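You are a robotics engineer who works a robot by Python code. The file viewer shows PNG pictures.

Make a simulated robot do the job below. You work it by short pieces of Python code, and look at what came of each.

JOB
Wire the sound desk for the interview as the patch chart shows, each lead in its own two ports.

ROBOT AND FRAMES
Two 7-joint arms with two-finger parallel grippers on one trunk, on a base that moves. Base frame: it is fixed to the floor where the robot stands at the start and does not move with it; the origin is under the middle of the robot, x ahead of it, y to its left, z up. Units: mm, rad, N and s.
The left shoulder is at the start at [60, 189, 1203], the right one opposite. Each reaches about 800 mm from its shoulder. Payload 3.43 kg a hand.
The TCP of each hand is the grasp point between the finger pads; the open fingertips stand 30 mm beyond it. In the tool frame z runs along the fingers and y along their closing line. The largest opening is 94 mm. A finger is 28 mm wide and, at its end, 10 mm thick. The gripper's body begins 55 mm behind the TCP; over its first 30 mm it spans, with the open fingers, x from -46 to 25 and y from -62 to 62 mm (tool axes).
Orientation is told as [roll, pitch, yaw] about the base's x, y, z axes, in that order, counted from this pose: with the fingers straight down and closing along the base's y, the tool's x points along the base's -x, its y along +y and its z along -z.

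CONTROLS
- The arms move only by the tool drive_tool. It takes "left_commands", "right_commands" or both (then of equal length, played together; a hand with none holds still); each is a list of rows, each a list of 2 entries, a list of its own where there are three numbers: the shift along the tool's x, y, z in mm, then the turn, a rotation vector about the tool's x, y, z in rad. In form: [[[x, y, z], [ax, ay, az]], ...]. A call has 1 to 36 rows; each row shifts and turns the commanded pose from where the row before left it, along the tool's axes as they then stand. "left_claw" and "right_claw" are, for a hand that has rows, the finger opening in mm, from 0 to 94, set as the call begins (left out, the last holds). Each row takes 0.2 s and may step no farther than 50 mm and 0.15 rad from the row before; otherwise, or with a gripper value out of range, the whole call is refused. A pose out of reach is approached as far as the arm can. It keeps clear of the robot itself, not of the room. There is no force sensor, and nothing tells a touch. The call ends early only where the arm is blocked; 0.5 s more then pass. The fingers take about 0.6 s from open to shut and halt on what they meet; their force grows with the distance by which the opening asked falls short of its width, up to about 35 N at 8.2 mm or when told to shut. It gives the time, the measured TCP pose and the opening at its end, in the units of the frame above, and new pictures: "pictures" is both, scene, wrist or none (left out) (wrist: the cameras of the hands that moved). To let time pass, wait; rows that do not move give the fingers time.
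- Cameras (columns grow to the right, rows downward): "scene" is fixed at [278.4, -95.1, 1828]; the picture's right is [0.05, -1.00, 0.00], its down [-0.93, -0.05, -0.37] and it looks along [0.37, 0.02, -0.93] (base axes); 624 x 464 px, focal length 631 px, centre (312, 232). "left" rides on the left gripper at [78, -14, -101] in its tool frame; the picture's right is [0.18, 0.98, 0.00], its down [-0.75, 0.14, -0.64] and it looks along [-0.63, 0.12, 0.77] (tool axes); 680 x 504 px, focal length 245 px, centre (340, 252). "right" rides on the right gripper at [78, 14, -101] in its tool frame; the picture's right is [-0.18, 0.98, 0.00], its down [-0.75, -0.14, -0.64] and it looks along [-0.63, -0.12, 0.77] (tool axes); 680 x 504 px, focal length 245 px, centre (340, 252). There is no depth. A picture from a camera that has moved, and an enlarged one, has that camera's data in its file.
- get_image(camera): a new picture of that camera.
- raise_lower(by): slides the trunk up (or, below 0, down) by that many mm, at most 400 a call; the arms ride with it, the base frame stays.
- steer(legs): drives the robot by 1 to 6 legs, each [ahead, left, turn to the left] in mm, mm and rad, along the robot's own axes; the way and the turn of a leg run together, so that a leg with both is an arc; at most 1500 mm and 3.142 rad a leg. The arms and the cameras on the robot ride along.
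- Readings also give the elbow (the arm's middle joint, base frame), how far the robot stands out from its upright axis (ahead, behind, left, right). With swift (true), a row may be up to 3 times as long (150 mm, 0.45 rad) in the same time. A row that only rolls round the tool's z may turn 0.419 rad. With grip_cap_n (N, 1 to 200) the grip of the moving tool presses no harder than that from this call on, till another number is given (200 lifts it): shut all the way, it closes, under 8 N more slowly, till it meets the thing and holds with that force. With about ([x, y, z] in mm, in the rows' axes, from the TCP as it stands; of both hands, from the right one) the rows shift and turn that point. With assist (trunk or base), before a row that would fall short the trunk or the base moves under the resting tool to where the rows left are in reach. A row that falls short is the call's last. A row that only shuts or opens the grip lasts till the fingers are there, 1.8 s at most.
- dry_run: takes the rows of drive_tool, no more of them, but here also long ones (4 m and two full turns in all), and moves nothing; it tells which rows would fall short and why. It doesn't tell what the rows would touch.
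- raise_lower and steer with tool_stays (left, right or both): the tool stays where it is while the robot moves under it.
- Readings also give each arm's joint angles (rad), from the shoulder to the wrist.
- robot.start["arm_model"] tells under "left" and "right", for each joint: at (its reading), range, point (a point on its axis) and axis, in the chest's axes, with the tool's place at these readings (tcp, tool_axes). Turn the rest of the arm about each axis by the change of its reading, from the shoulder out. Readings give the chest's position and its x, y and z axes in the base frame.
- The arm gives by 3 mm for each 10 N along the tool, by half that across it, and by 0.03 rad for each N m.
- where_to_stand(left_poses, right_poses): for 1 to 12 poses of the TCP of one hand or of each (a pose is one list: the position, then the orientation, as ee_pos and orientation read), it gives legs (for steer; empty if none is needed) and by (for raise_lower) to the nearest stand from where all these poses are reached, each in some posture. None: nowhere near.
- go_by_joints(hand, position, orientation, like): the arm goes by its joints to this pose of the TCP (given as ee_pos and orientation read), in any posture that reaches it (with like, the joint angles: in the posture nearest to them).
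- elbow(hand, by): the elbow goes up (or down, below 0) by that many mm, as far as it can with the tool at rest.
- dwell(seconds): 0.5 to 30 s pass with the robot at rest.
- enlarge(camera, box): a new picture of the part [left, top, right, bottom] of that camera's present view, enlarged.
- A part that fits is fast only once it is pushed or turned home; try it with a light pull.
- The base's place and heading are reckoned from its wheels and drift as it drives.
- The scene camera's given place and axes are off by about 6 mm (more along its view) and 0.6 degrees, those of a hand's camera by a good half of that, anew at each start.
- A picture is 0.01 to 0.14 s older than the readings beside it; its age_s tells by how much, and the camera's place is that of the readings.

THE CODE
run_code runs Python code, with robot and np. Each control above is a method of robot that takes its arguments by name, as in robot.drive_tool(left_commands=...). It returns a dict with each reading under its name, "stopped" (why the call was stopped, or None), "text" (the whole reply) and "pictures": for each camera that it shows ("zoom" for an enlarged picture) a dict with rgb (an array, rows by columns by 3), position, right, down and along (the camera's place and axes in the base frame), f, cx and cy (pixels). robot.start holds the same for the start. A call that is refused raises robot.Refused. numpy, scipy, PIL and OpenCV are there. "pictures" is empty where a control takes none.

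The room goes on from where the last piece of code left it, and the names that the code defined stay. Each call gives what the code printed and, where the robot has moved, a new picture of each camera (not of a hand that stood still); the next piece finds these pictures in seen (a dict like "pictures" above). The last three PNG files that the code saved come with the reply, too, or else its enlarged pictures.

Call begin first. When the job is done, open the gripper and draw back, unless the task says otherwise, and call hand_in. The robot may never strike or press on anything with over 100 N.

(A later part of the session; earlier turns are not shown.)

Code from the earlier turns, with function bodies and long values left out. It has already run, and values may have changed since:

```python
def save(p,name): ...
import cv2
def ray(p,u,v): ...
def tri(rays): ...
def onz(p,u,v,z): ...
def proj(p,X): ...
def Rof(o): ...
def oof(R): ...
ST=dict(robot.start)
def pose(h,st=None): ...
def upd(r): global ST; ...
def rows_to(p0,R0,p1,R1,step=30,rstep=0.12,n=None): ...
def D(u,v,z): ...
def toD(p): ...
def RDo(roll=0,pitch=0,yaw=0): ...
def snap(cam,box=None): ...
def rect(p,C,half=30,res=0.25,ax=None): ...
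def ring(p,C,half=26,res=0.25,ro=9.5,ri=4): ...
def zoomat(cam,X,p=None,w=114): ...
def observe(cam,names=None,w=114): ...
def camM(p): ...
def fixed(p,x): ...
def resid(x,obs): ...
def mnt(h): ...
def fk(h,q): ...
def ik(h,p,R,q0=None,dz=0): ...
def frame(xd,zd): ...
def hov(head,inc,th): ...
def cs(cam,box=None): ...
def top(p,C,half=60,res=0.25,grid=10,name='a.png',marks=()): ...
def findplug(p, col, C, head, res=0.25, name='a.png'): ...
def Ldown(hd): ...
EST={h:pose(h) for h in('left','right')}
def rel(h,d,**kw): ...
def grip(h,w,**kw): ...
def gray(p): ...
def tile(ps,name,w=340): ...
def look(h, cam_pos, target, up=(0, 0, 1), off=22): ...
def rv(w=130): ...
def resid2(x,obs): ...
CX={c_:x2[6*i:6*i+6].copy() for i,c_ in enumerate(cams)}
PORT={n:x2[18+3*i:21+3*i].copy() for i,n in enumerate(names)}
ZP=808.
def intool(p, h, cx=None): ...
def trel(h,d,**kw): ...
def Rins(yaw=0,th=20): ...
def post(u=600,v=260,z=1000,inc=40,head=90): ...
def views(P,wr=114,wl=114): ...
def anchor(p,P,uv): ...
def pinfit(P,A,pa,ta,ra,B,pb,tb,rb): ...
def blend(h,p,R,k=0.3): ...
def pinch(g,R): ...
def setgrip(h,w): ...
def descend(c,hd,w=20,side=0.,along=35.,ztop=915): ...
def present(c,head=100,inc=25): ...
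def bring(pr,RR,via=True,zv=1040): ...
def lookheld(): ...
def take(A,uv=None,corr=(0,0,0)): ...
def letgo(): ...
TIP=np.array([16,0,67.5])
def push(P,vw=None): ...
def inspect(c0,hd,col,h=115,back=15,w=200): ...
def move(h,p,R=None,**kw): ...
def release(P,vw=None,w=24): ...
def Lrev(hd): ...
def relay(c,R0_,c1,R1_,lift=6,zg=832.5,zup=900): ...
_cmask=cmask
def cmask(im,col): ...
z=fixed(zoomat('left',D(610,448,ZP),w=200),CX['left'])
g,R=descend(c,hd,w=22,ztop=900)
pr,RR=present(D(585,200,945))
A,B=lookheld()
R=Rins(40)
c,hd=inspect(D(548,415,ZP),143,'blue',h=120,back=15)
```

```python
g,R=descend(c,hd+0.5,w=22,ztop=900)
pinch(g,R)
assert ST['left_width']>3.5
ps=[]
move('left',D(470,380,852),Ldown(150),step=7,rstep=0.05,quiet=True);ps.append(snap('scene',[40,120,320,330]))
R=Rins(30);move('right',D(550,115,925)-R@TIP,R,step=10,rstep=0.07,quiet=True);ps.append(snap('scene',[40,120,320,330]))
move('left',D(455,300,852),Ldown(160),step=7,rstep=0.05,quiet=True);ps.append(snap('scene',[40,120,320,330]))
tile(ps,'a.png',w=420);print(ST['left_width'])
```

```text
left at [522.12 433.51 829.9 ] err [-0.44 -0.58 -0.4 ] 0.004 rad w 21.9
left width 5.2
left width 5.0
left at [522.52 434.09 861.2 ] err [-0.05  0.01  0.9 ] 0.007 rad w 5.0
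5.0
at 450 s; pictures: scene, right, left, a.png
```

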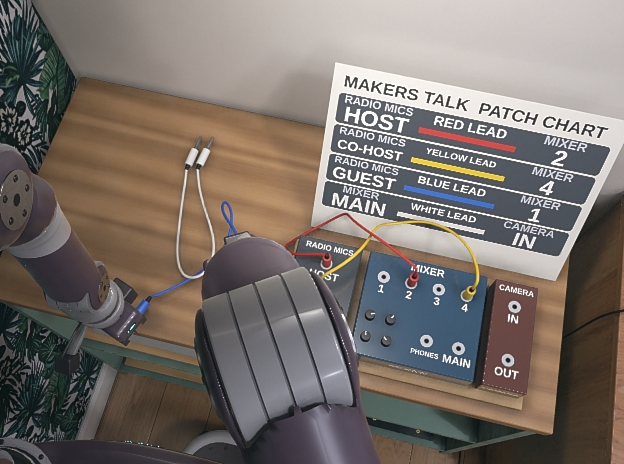

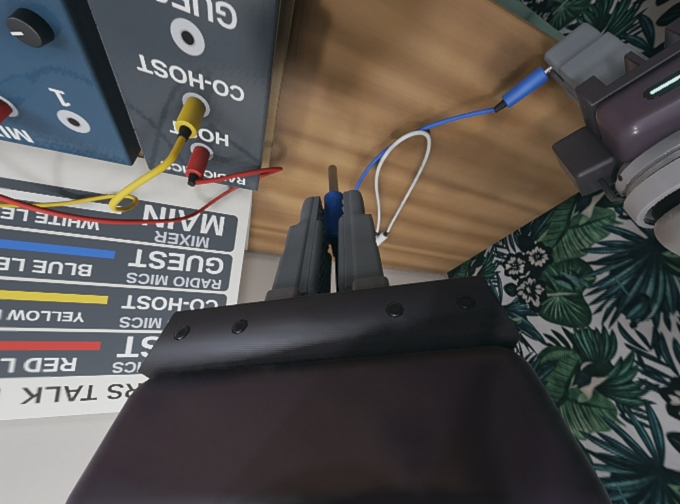

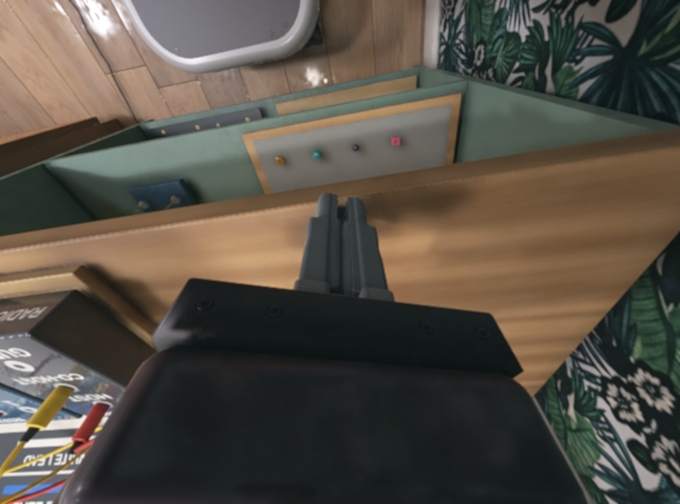

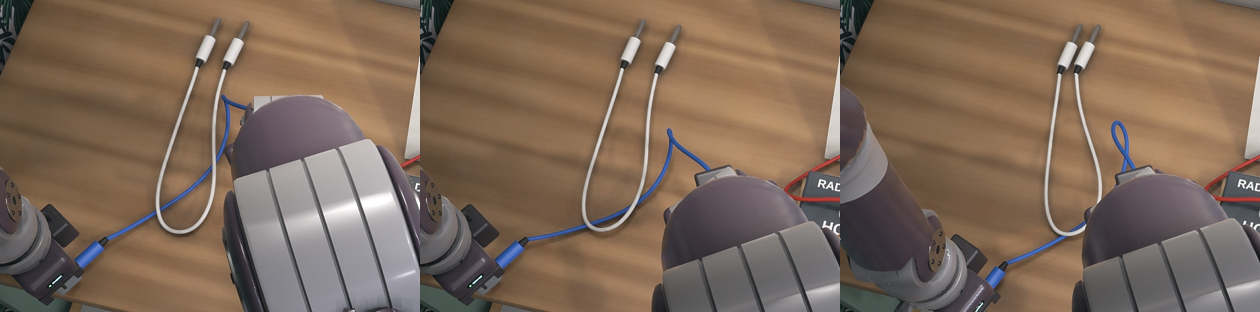

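```python
ps=[]
R=Rins(20);move('right',D(490,110,925)-R@TIP,R,step=8,rstep=0.07,quiet=True);ps.append(snap('scene',[60,120,340,330]))
move('left',D(425,330,865),Ldown(145),step=6,rstep=0.05,quiet=True);ps.append(snap('scene',[60,120,340,330]))
tile(ps,'a.png',w=480);print(ST['left_width'])
```

```text
5.0
at 454 s; pictures: scene, right, left, a.png
```

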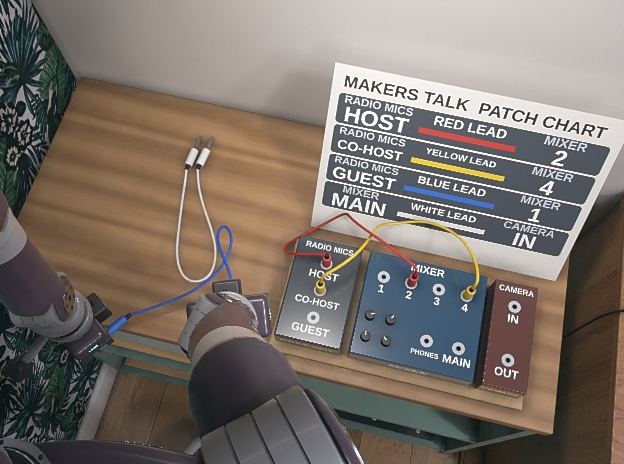

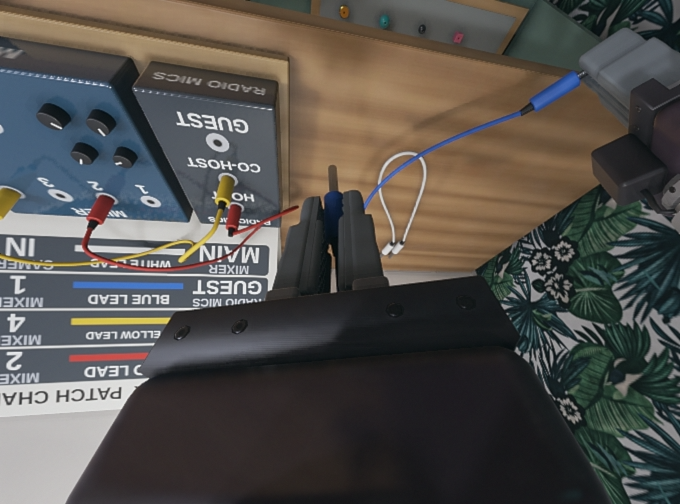

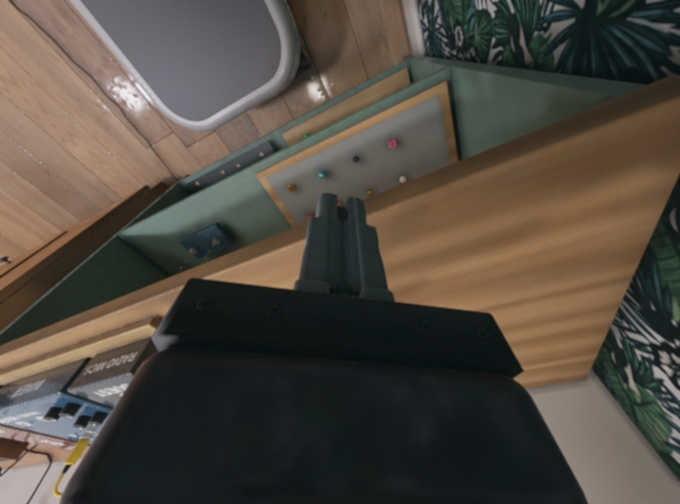

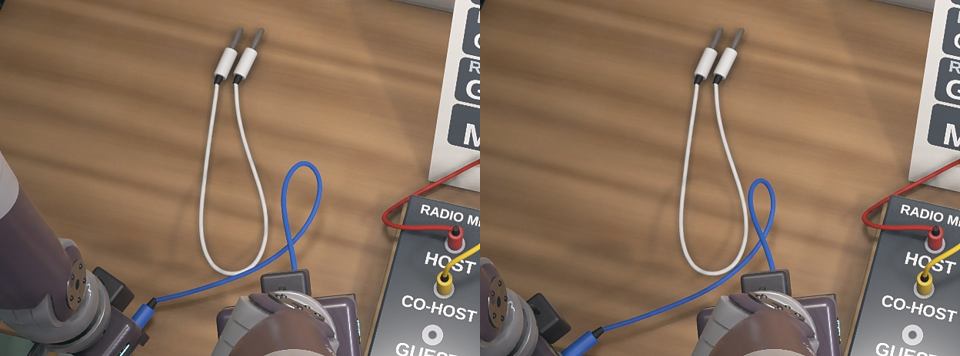

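```python
def move2(pl,Rl,pr,Rr,step=10,rstep=0.06,k=0.3):
    n=max(len(rows_to(*EST['left'],pl,Rl,step,rstep)),len(rows_to(*EST['right'],pr,Rr,step,rstep)))
    a=rows_to(*EST['left'],pl,Rl,n=n);b=rows_to(*EST['right'],pr,Rr,n=n)
    while a:
        r=upd(robot.drive_tool(left_commands=a[:36],right_commands=b[:36]));a,b=a[36:],b[36:]
        if r.get('stopped'): break
    bad=False
    for h,p,R in(('left',pl,Rl),('right',pr,Rr)):
        e=np.linalg.norm(pose(h)[0]-p);print(h,toD(pose(h)[0]),'err %.1f'%e,'w',ST[h+'_width']);blend(h,np.array(p,float),R,k);bad|=e>12
    if bad or r.get('stopped'): raise RuntimeError(r['text'][:300])
R=Rins(10);P=PORT['m1']
_,RLp,_=hov(90,20,20)
move2(D(500,350,1020),RLp,D(530,50,1010)-R@TIP,R)
_,RLp,_=hov(90,35,20)
move2(D(555,290,1030),RLp,D(622,-79,1000)-R@TIP,R)
save(cs('left',[170,100,510,352]),'a.png')
```

```text
left [ 501.19  350.67 1021.5 ] err 2.0 w 5.0
right [ 521.93   49.56 1079.1 ] err 1.0 w 12.8
left [ 554.62  289.96 1030.1 ] err 0.4 w 5.0
right [ 614.41  -81.84 1068.4 ] err 1.6 w 12.8
at 462 s; pictures: scene, right, left, a.png
```

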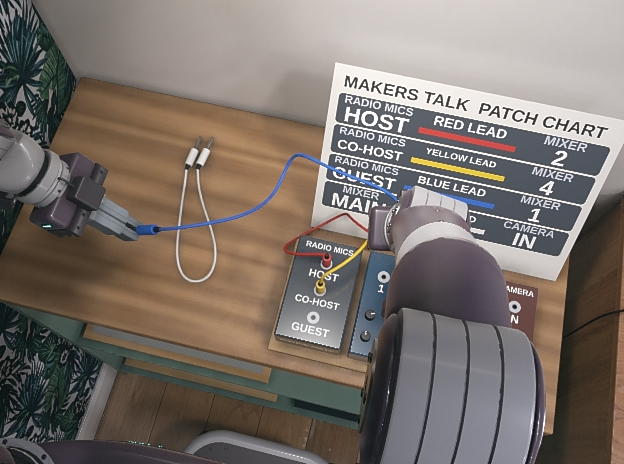

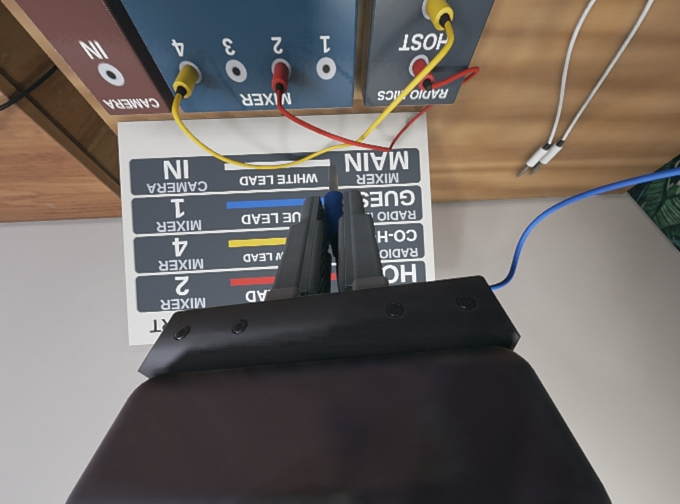

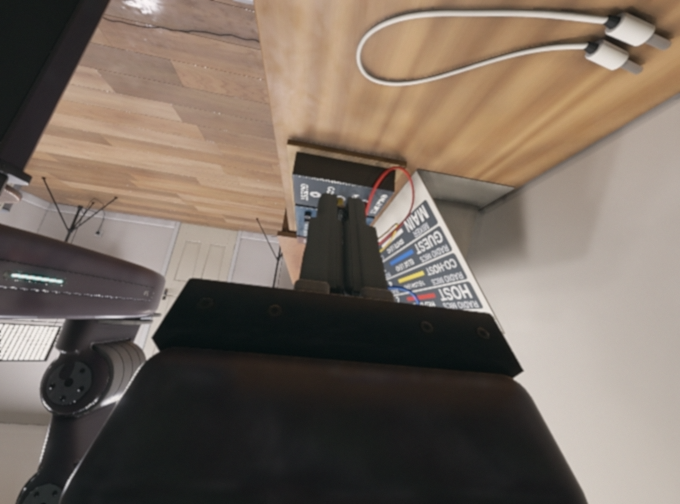

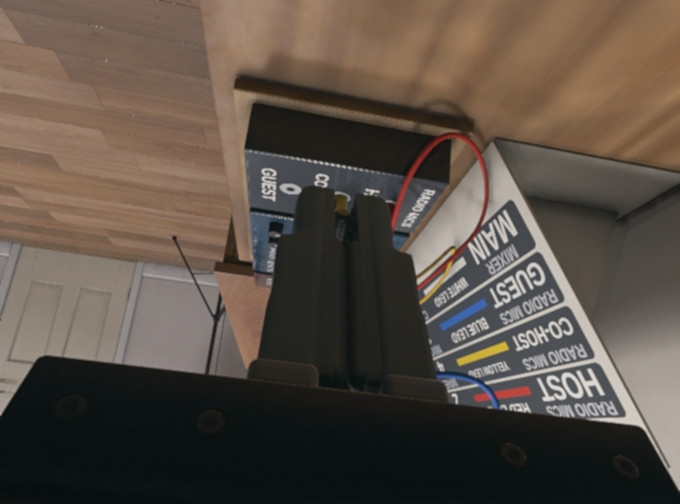

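```python
_,RLp,_=hov(90,52,20)
move2(D(550,265,1000),RLp,P+[0,0,60]-R@TIP,R)
move('right',P+[0,0,12]-R@TIP,R,step=8)
A,B=views(P,114,90);save(A,'a.png');save(B,'b.png');print(proj(A,P),proj(B,P))
```

```text
left [550.33 264.09 999.6 ] err 1.0 w 5.0
right [613.62 -80.36 986.1 ] err 1.3 w 12.8
right at [615.09 -80.08 937.3 ] err [0.91 0.63 0.32] 0.004 rad w 12.8
[313.08 187.61] [333.13 202.47]
at 466 s; pictures: scene, right, left, a.png, b.png
```

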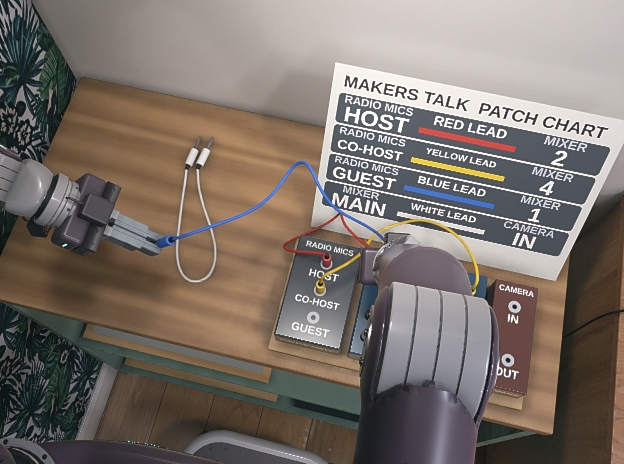

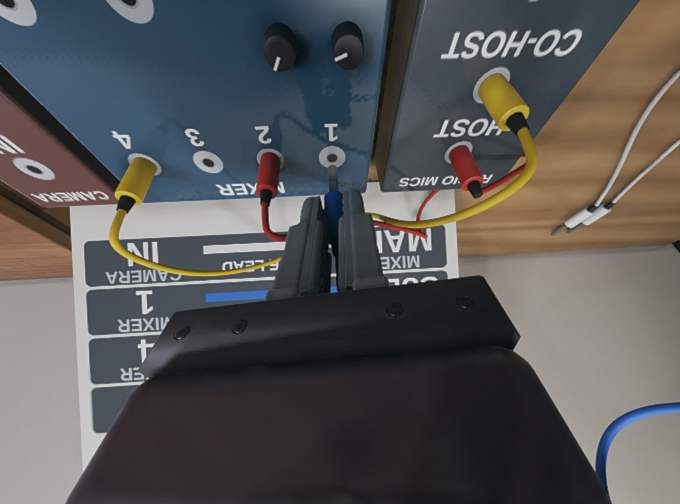

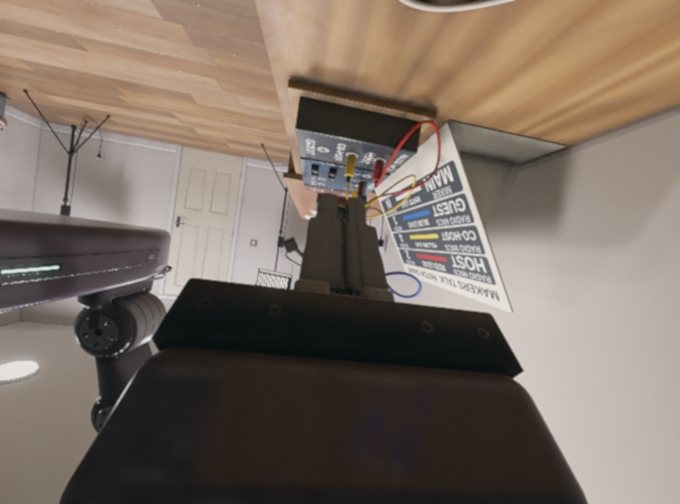

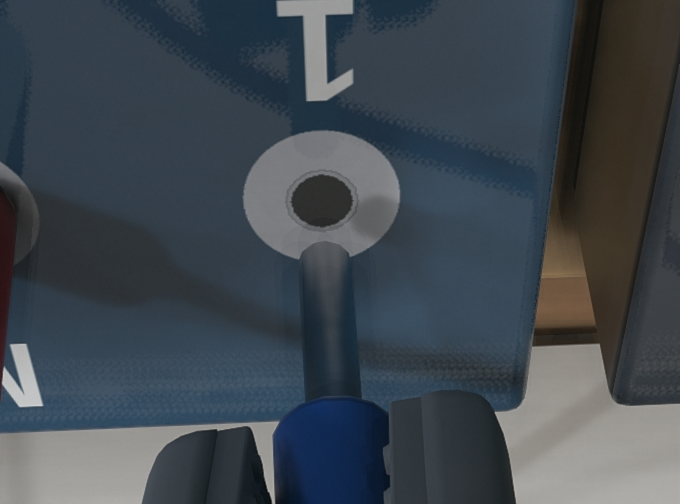

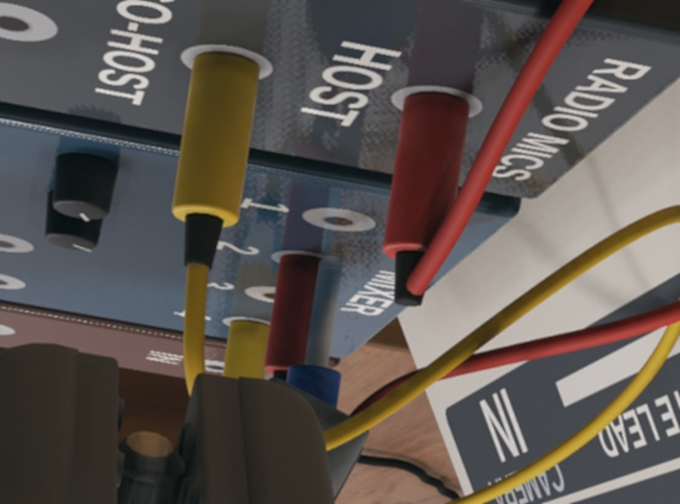

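```python
d,ax=pinfit(P,A,(322,200.5),(325,266.5),(333,394),B,(339,219),(327.5,268),(316.5,363))
move('right',EST['right'][0]-d+[0,0,5],step=4,k=0)
A,B=views(P,70,45);tile([A,B],'a.png',w=450)
```

```text
tip ball rel port [-1.07 -0.14 12.92] [0.08, 0.08] axis [ -2.81  -0.25 -99.96]
right at [615.01 -80.7  930.2 ] err [-0.52 -0.32  1.04] 0.003 rad w 12.8
at 468 s; pictures: scene, right, a.png
```

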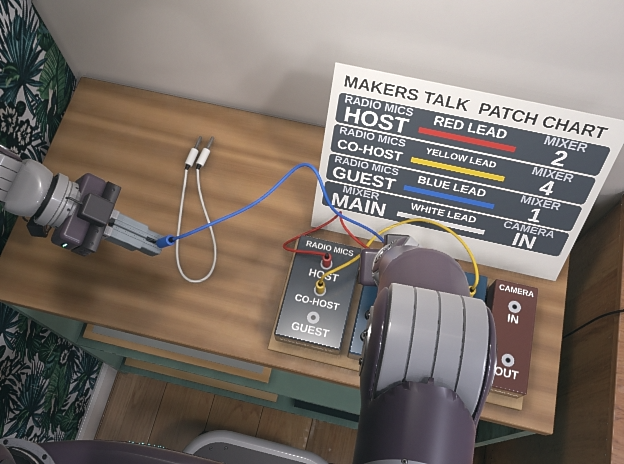

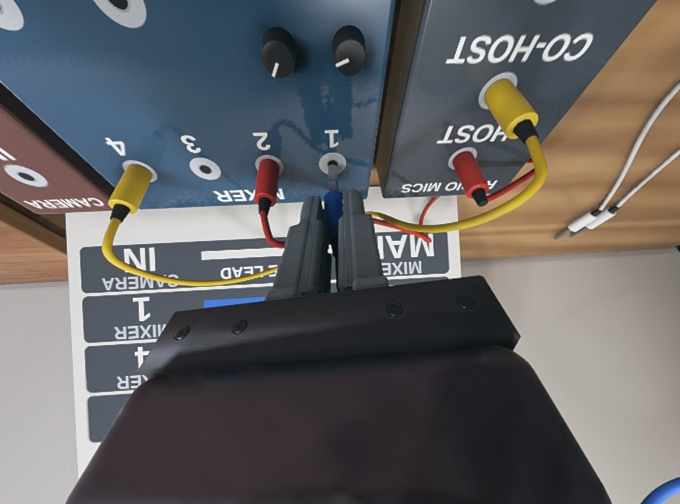

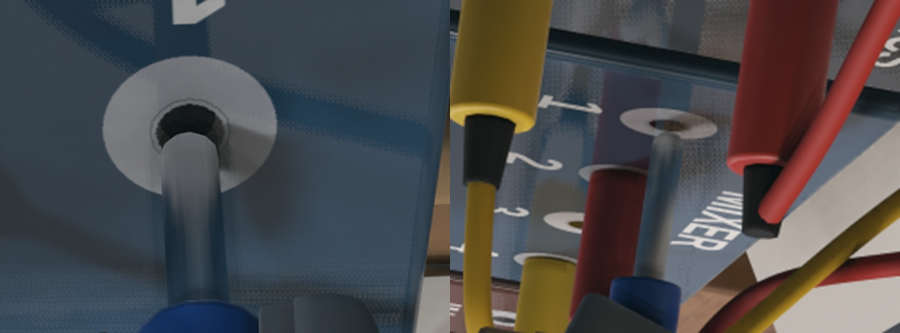

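```python
vw=lambda: list(views(P,70,45))
ps=push(P,vw);ps+=release(P,vw,w=22);tile(ps,'a.png',w=400)
```

```text
lag 1.2
right at [614.95 -80.92 908.7 ] err [-0.58 -0.54  3.54] 0.005 rad w 12.8
lag 3.5
right at [615.93 -80.73 897.9 ] err [ 0.41 -0.35  3.74] 0.004 rad w 12.8
right at [615.83 -80.75 897.9 ] err [ 0.31 -0.37  5.74] 0.006 rad w 12.8
right at [615.83 -80.75 897.9 ] err [ 0.31 -0.37  7.74] 0.006 rad w 12.8
travel 31.3 lag 7.7
after pull moved 0.0
right at [615.93 -80.73 897.9 ] err [ 0.41 -0.35  5.2 ] 0.004 rad w 12.8
final 0.0
at 483 s; pictures: scene, right, a.png
```

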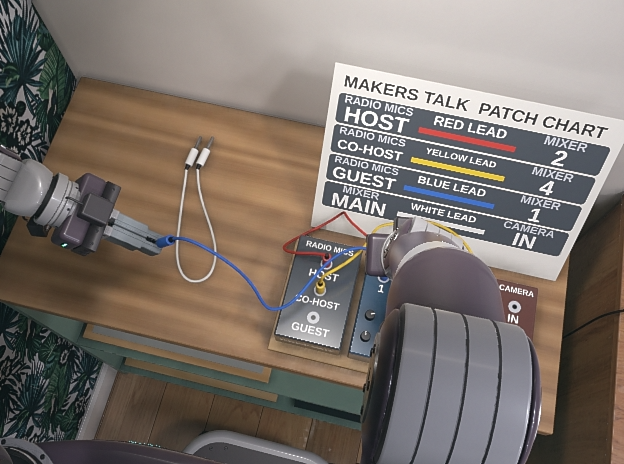

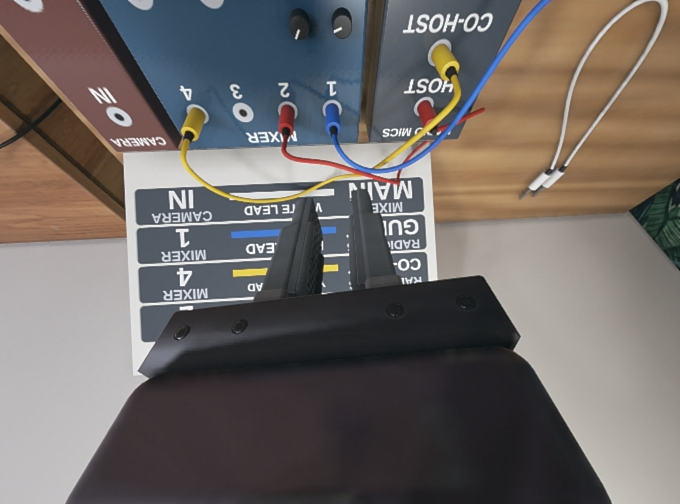

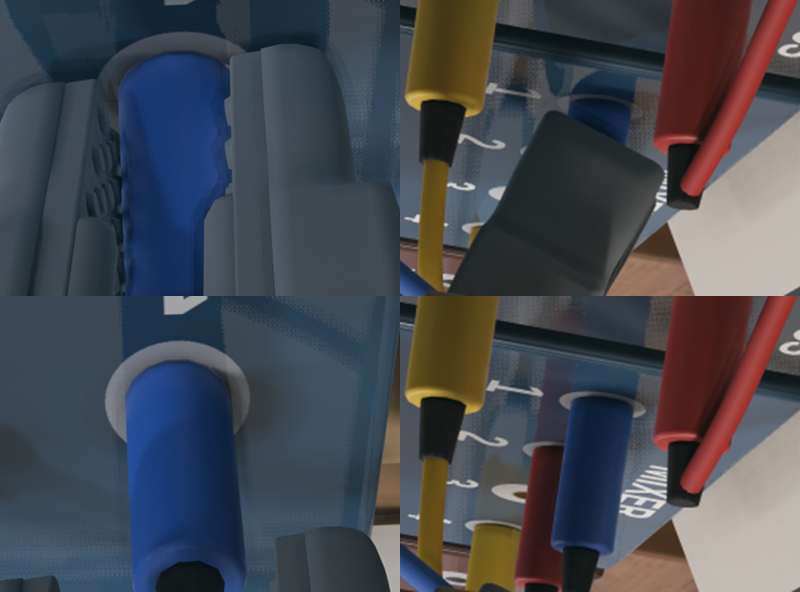

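```python
setgrip('right',40)
move('right',D(480,-130,1090),RDo(10,0,15),quiet=True,k=0.5)
pr,RR=present(D(575,210,955))
save(snap('scene',[140,170,420,380]),'c.png')
bring(pr,RR,zv=1090)
A,B=lookheld()
```

```text
left at [567.93 249.86 963.5 ] err [-0.11  0.41  0.7 ] 0.005 rad w 5.0
right at [ 585.1   155.81 1009.6 ] err [ 0.53  0.12 -0.55] 0.007 rad w 39.5
at 494 s; pictures: scene, right, left, c.png, a.png, b.png
```

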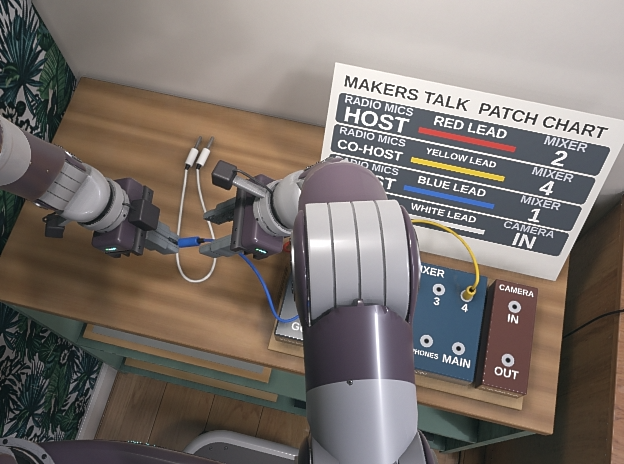

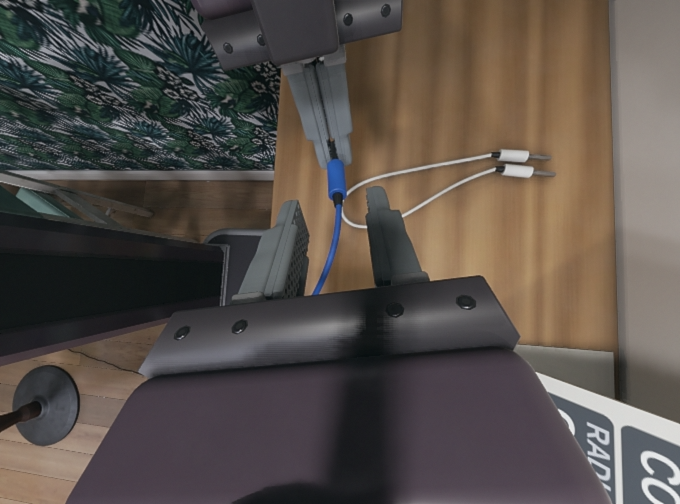

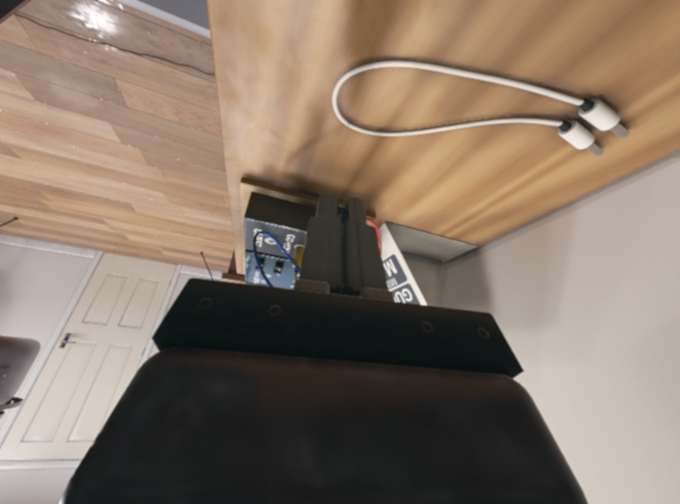

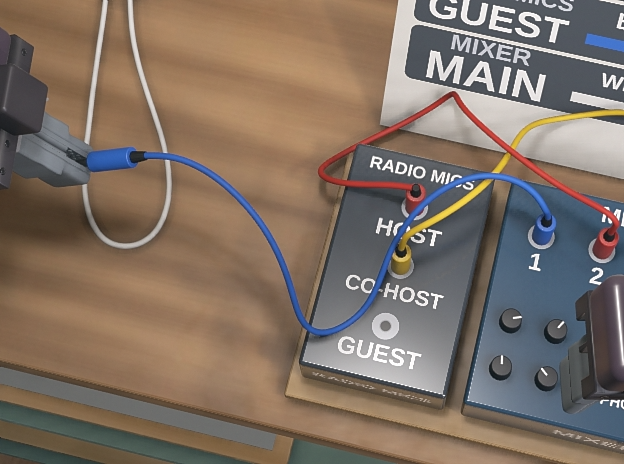

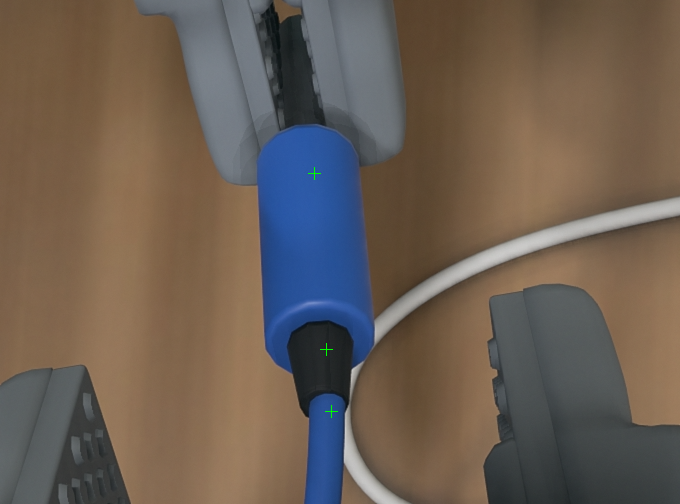

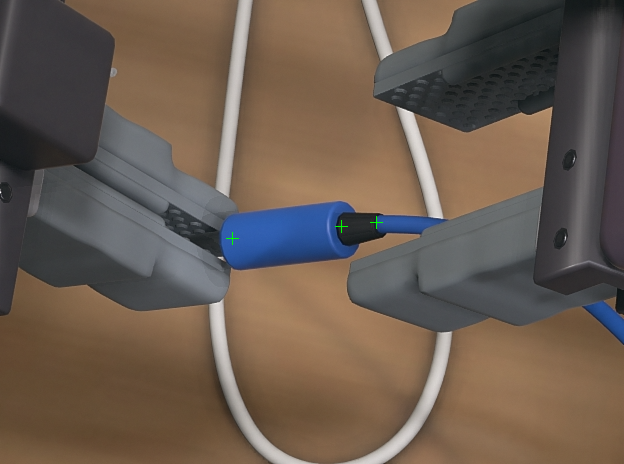

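```python
ps=take(A,corr=(-1.0,0.6,0));letgo()
p,R=post(530,380,1000);move('left',p,R,claw=94,quiet=True)
R=Rins(45);move('right',D(540,150,960)-R@TIP,R,step=12,rstep=0.07)
P=PORT['guest']
move('right',P+D(-20,30,90)-R@TIP,R,step=10,rstep=0.07)
save(fixed(zoomat('left',D(560,40,930),w=240),CX['left']),'a.png')
```

```text
advance [ 0.24  0.36 53.09]
right at [578.21 194.3  971.  ] err [-0.39  1.44 -1.48] 0.004 rad w 33.7
right width 12.8
right at [ 536.41  145.32 1028.  ] err [ 2.1   1.01 -0.9 ] 0.007 rad w 12.8
right at [ 505.78   37.19 1013.7 ] err [-0.73 -0.94 -1.19] 0.005 rad w 12.8
at 511 s; pictures: scene, right, left, a.png
```

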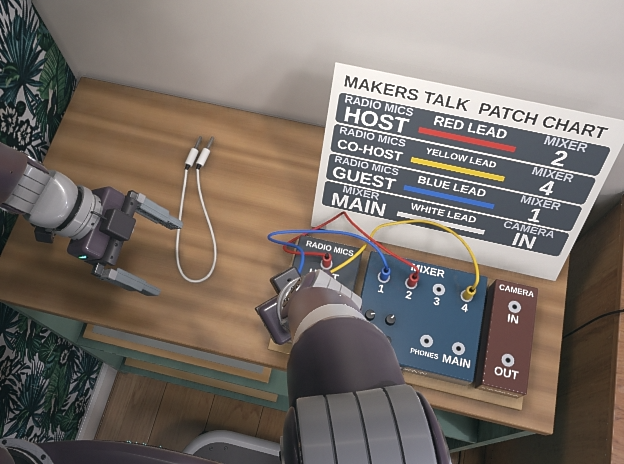

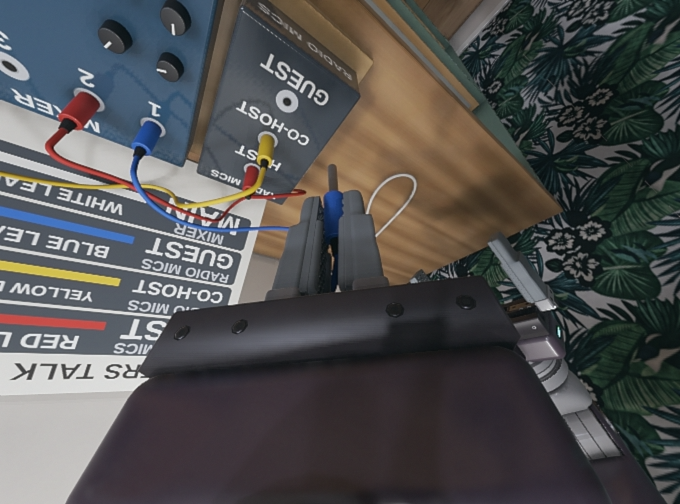

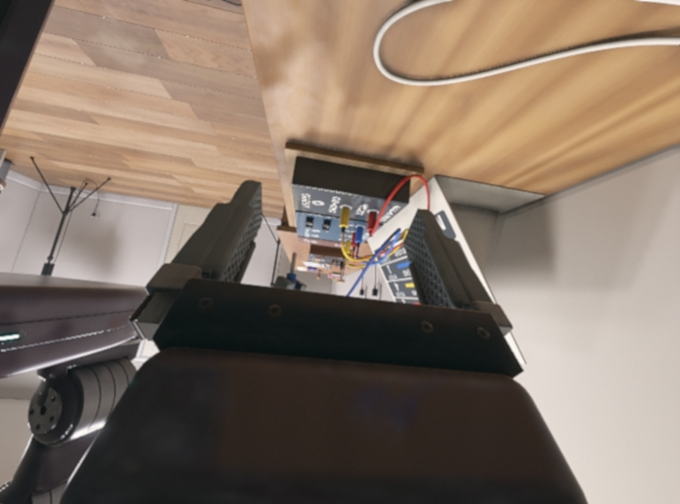

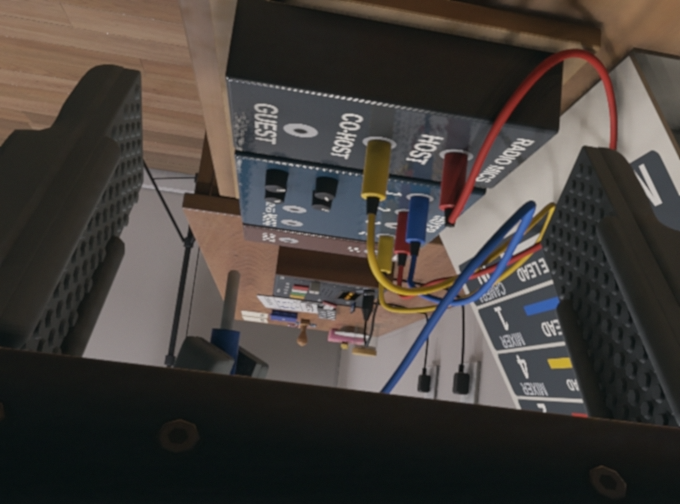

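```python
R=Rins(35)
move('right',P+[0,0,45]-R@TIP,R,step=10,rstep=0.07)
move('right',P+[0,0,12]-R@TIP,R,step=8)
A,B=views(P);save(A,'a.png');save(B,'b.png');print(proj(A,P),proj(B,P))
```

```text
right at [525.91   9.29 968.7 ] err [ 0.3   0.09 -1.19] 0.003 rad w 12.8
right at [525.48   8.9  938.4 ] err [-0.13 -0.3   1.51] 0.005 rad w 12.8
[314.79 188.35] [337.17 208.38]
at 514 s; pictures: scene, right, a.png, b.png
```

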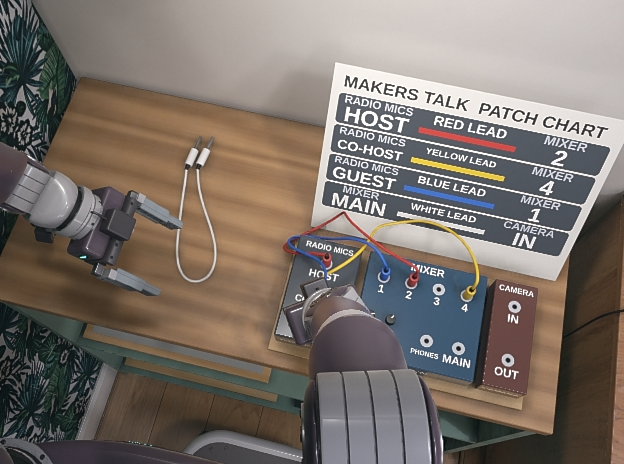

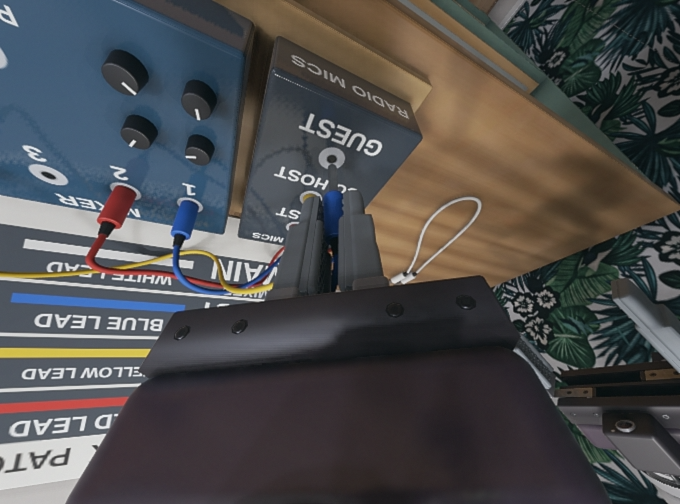

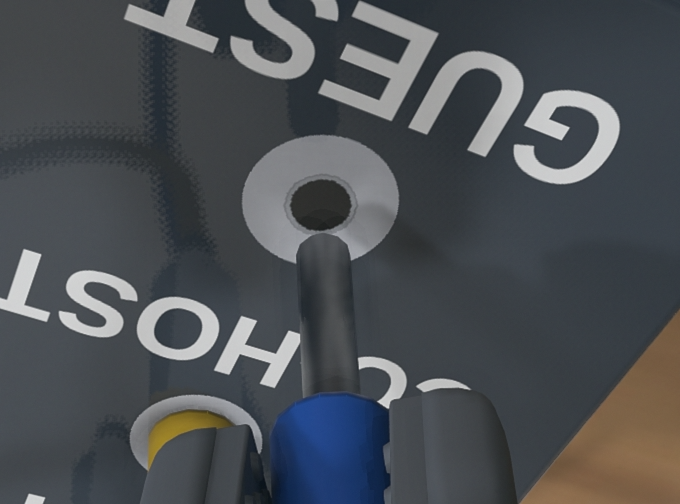

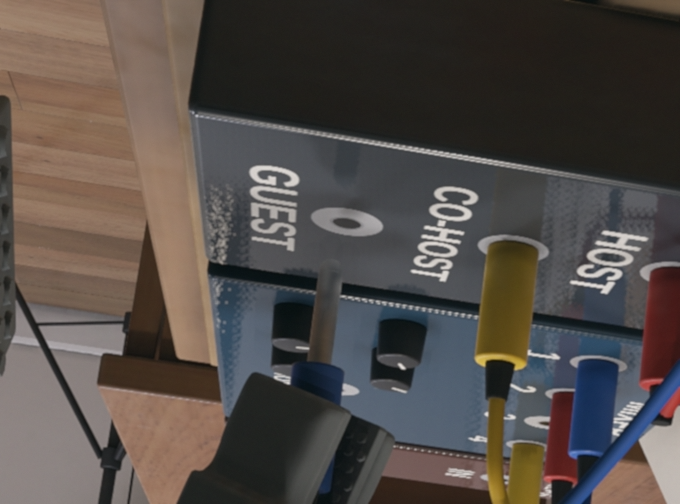

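```python
d,ax=pinfit(P,A,(320.5,204),(322.5,259),(331,392),B,(346.5,222),(330.5,270),(319,360))
move('right',EST['right'][0]-d+[0,0,5.5],step=4,k=0)
A,B=views(P,70,60);tile([A,B],'a.png',w=450)
```

```text
tip ball rel port [-2.5  -1.4  13.27] [0.0, 0.0] axis [  -0.43   -0.63 -100.  ]
right at [527.08  10.63 928.7 ] err [-0.99  0.12 -0.87] 0.002 rad w 12.8
at 515 s; pictures: scene, right, a.png
```

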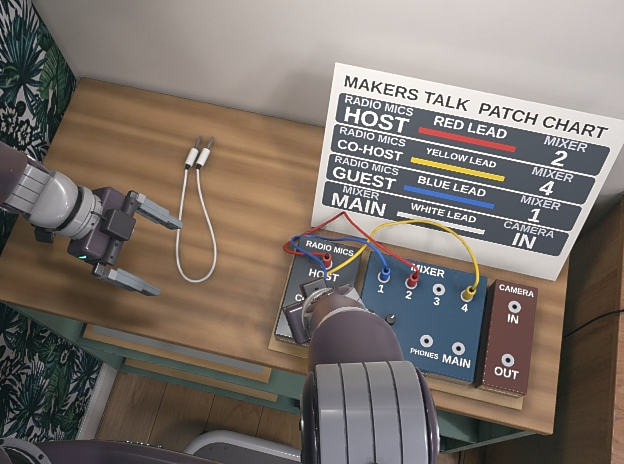

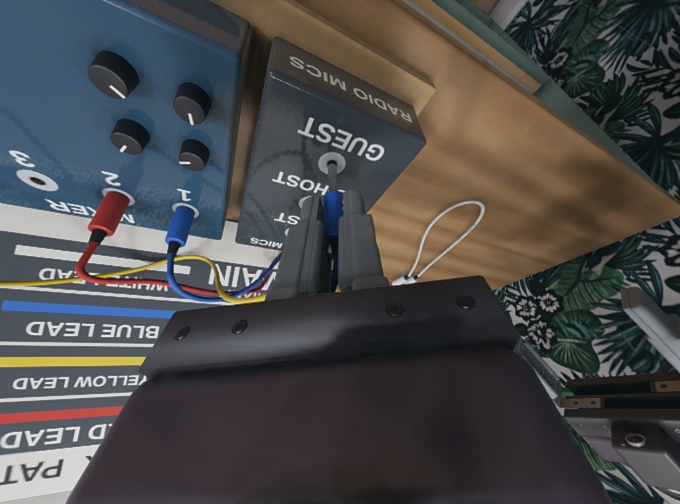

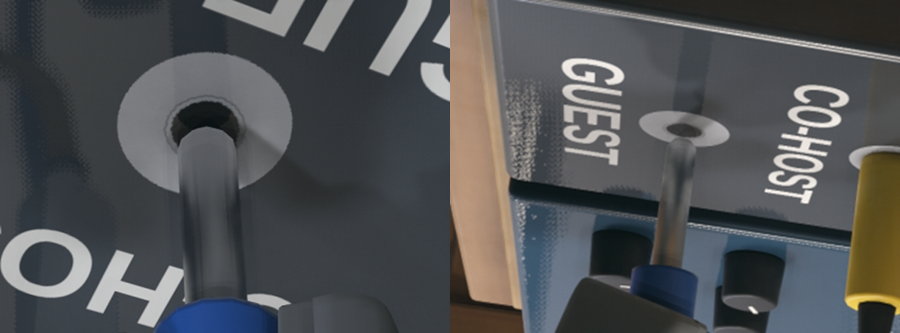

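```python
rel('right',[0.4,0,0],k=0,quiet=True)
ps=push(P);ps+=release(P);tile(ps,'a.png',w=400)
move('right',D(450,-250,1060),RDo(0,0,0),claw=40,quiet=True)
save(snap('scene',[150,120,254,198]),'b.png')
```

```text
lag -1.9
lag 2.0
right at [527.13  10.34 896.8 ] err [-1.33 -0.18  4.23] 0.006 rad w 12.8
right at [527.04  10.32 896.8 ] err [-1.43 -0.2   6.23] 0.006 rad w 12.8
right at [527.04  10.32 896.7 ] err [-1.43 -0.2   8.13] 0.006 rad w 12.8
travel 32.9 lag 8.1
after pull moved 0.1
right at [527.31  10.48 896.8 ] err [-1.16 -0.04  5.3 ] 0.003 rad w 12.8
final 0.1
at 530 s; pictures: scene, right, a.png, b.png
```

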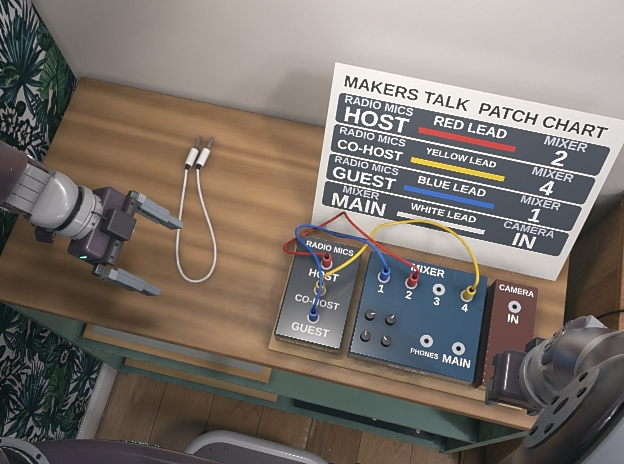

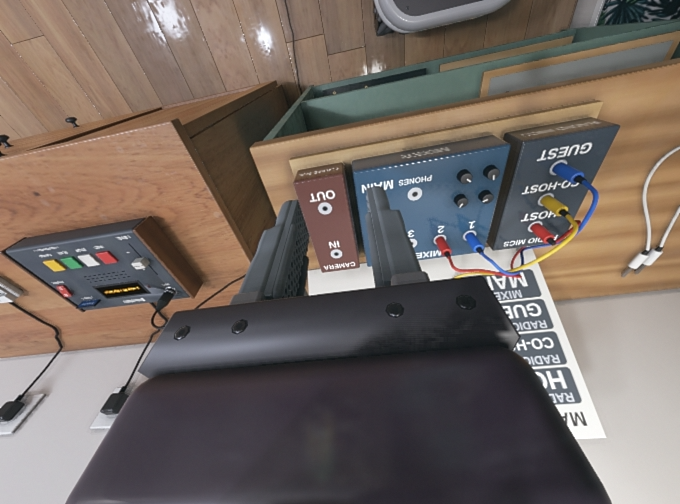

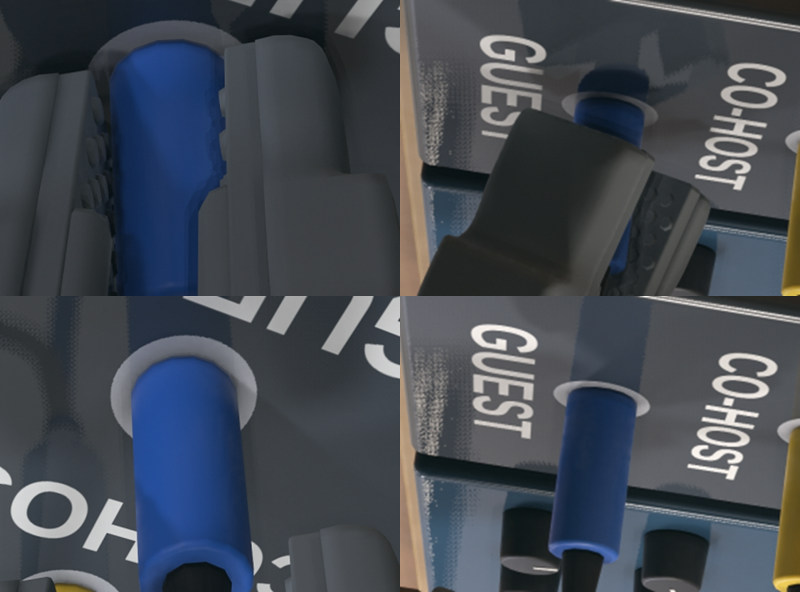

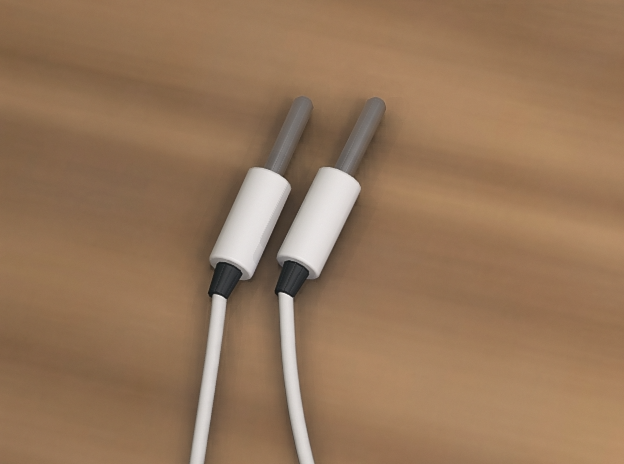

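```python
move('left',D(620,300,980),RDo(0,0,-30),claw=60,quiet=True)
move('left',D(700,290,925),RDo(0,0,0),quiet=True)
z=fixed(zoomat('left',D(750,290,808),w=200),CX['left']);top(z,D(750,290,808),75,res=0.3,name='a.png')
z=cs('scene',[150,120,254,224]);top(z,D(750,290,808),75,res=0.3,name='b.png')
print(ST['left_joint angles'])
```

```text
left at [608.18 292.12 979.7 ] err [-11.82  -7.88  -0.3 ] 0.189 rad w 59.4
time_s: 532.4
left_ee_pos: [652.4, 172.0, 979.7]
left_orientation: [-0.052, -0.106, -0.859]
left_width: 59.4
left_joint angles: [0.112, 0.803, 0.005, 1.913, -2.852, -0.393, 2.093]
left_elbow: [502.3, 209.2, 1413.7]
left hand out of reach, approached as far as the arm can: row 10 (row 10: joint 5 at 
Traceback (most recent call last):
  File "code75", line 1, in <module>
    move('left',D(620,300,980),RDo(0,0,-30),claw=60,quiet=True)
    ~~~~^^^^^^^^^^^^^^^^^^^^^^^^^^^^^^^^^^^^^^^^^^^^^^^^^^^^^^^
  File "code50", line 5, in move
    EST[h]=pose(h);print(r['text'][:300]);raise RuntimeError('fell short')
                                          ^^^^^^^^^^^^^^^^^^^^^^^^^^^^^^^^
RuntimeError: fell short
at 532 s; pictures: scene, left
```

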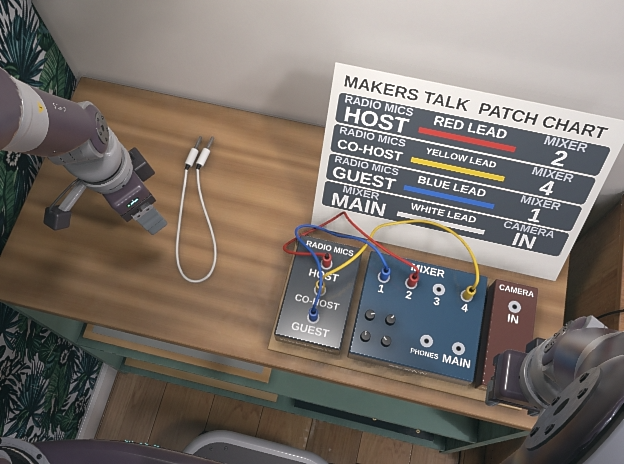

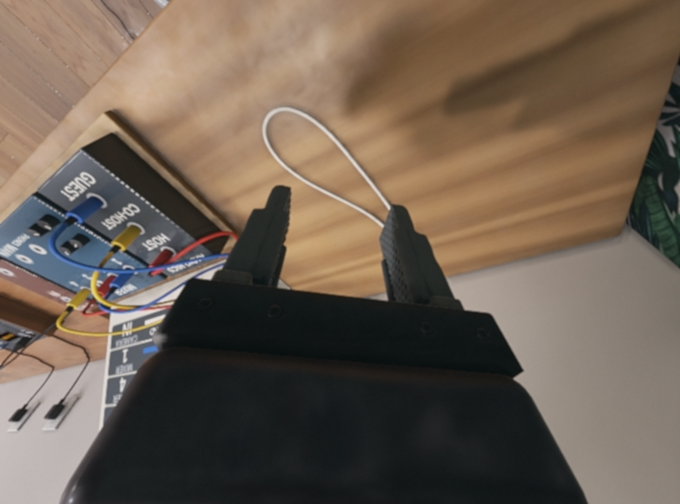

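```python
def gbj(h,p,R,like):
    upd(robot.go_by_joints(hand=h,position=[float(v) for v in p],orientation=[float(v) for v in oof(R)],like=[float(v) for v in like]))
    EST[h]=pose(h);print(toD(EST[h][0]),ST[h+'_joint angles'])
rel('left',[0,0,60],quiet=True)
gbj('left',D(600,300,1050),RDo(0,0,0),[0.05,0.5,0.4,1.7,0,0.5,0])
move('left',D(700,290,925),RDo(0,0,0),k=0.5)
z=fixed(zoomat('left',D(750,290,808),w=200),CX['left']);top(z,D(750,290,808),75,res=0.3,name='a.png')
z=cs('scene',[150,120,254,224]);top(z,D(750,290,808),75,res=0.3,name='b.png')
print(ST['left_joint angles'],ST['chest position'])
```

```text
left at [606.79 293.48 997.2 ] err [ -1.38   1.36 -42.5 ] 0.000 rad w 59.4
time_s: 533.7
left_ee_pos: [651.3, 173.6, 997.2]
left_orientation: [-0.052, -0.106, -0.859]
left_width: 59.4
left_joint angles: [0.115, 0.757, -0.005, 1.932, -2.873, -0.431, 2.112]
left_elbow: [491.7, 210.5, 1429.0]
left hand out of reach, approached as far as the arm can: row 1 (row 1: joint 5 at i
Traceback (most recent call last):
  File "code76", line 4, in <module>
    rel('left',[0,0,60],quiet=True)
    ~~~^^^^^^^^^^^^^^^^^^^^^^^^^^^^
  File "code15", line 21, in rel
    def rel(h,d,**kw): return move(h,EST[h][0]+D(*d),**kw)
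                              ~~~~^^^^^^^^^^^^^^^^^^^^^^^^
  File "code50", line 5, in move
    EST[h]=pose(h);print(r['text'][:300]);raise RuntimeError('fell short')
                                          ^^^^^^^^^^^^^^^^^^^^^^^^^^^^^^^^
RuntimeError: fell short
at 534 s; pictures: scene, left
```

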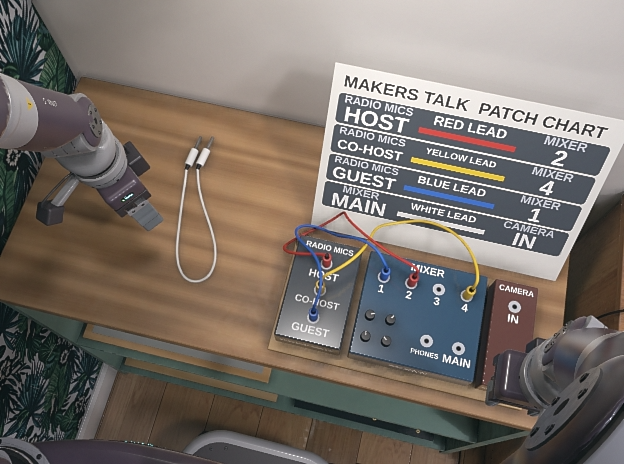

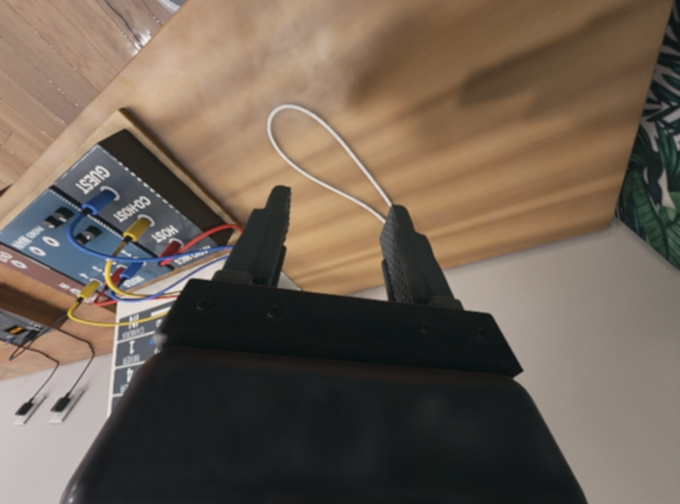

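```python
gbj('left',D(600,320,1060),RDo(0,0,0),[0.05,0.5,0.4,1.7,0,0.5,0])
move('left',D(700,290,925),RDo(0,0,0),k=0.5)
z=fixed(zoomat('left',D(750,290,808),w=200),CX['left']);top(z,D(750,290,808),75,res=0.3,name='a.png')
z=cs('scene',[150,120,254,224]);top(z,D(750,290,808),75,res=0.3,name='b.png')
print(ST['left_joint angles'],ST['chest position'])
```

```text
[ 598.2   319.12 1059.3 ] [0.126, 0.578, 0.03, 1.88, -0.003, 0.656, -0.12]
left at [702.1 289.3 926.5] err [ 2.1 -0.7  1.5] 0.007 rad w 59.4
[0.042, 1.086, 0.017, 1.346, 0.002, 0.696, -0.047] [159.6, 51.3, 1204.9]
at 539 s; pictures: scene, left, a.png, b.png
```

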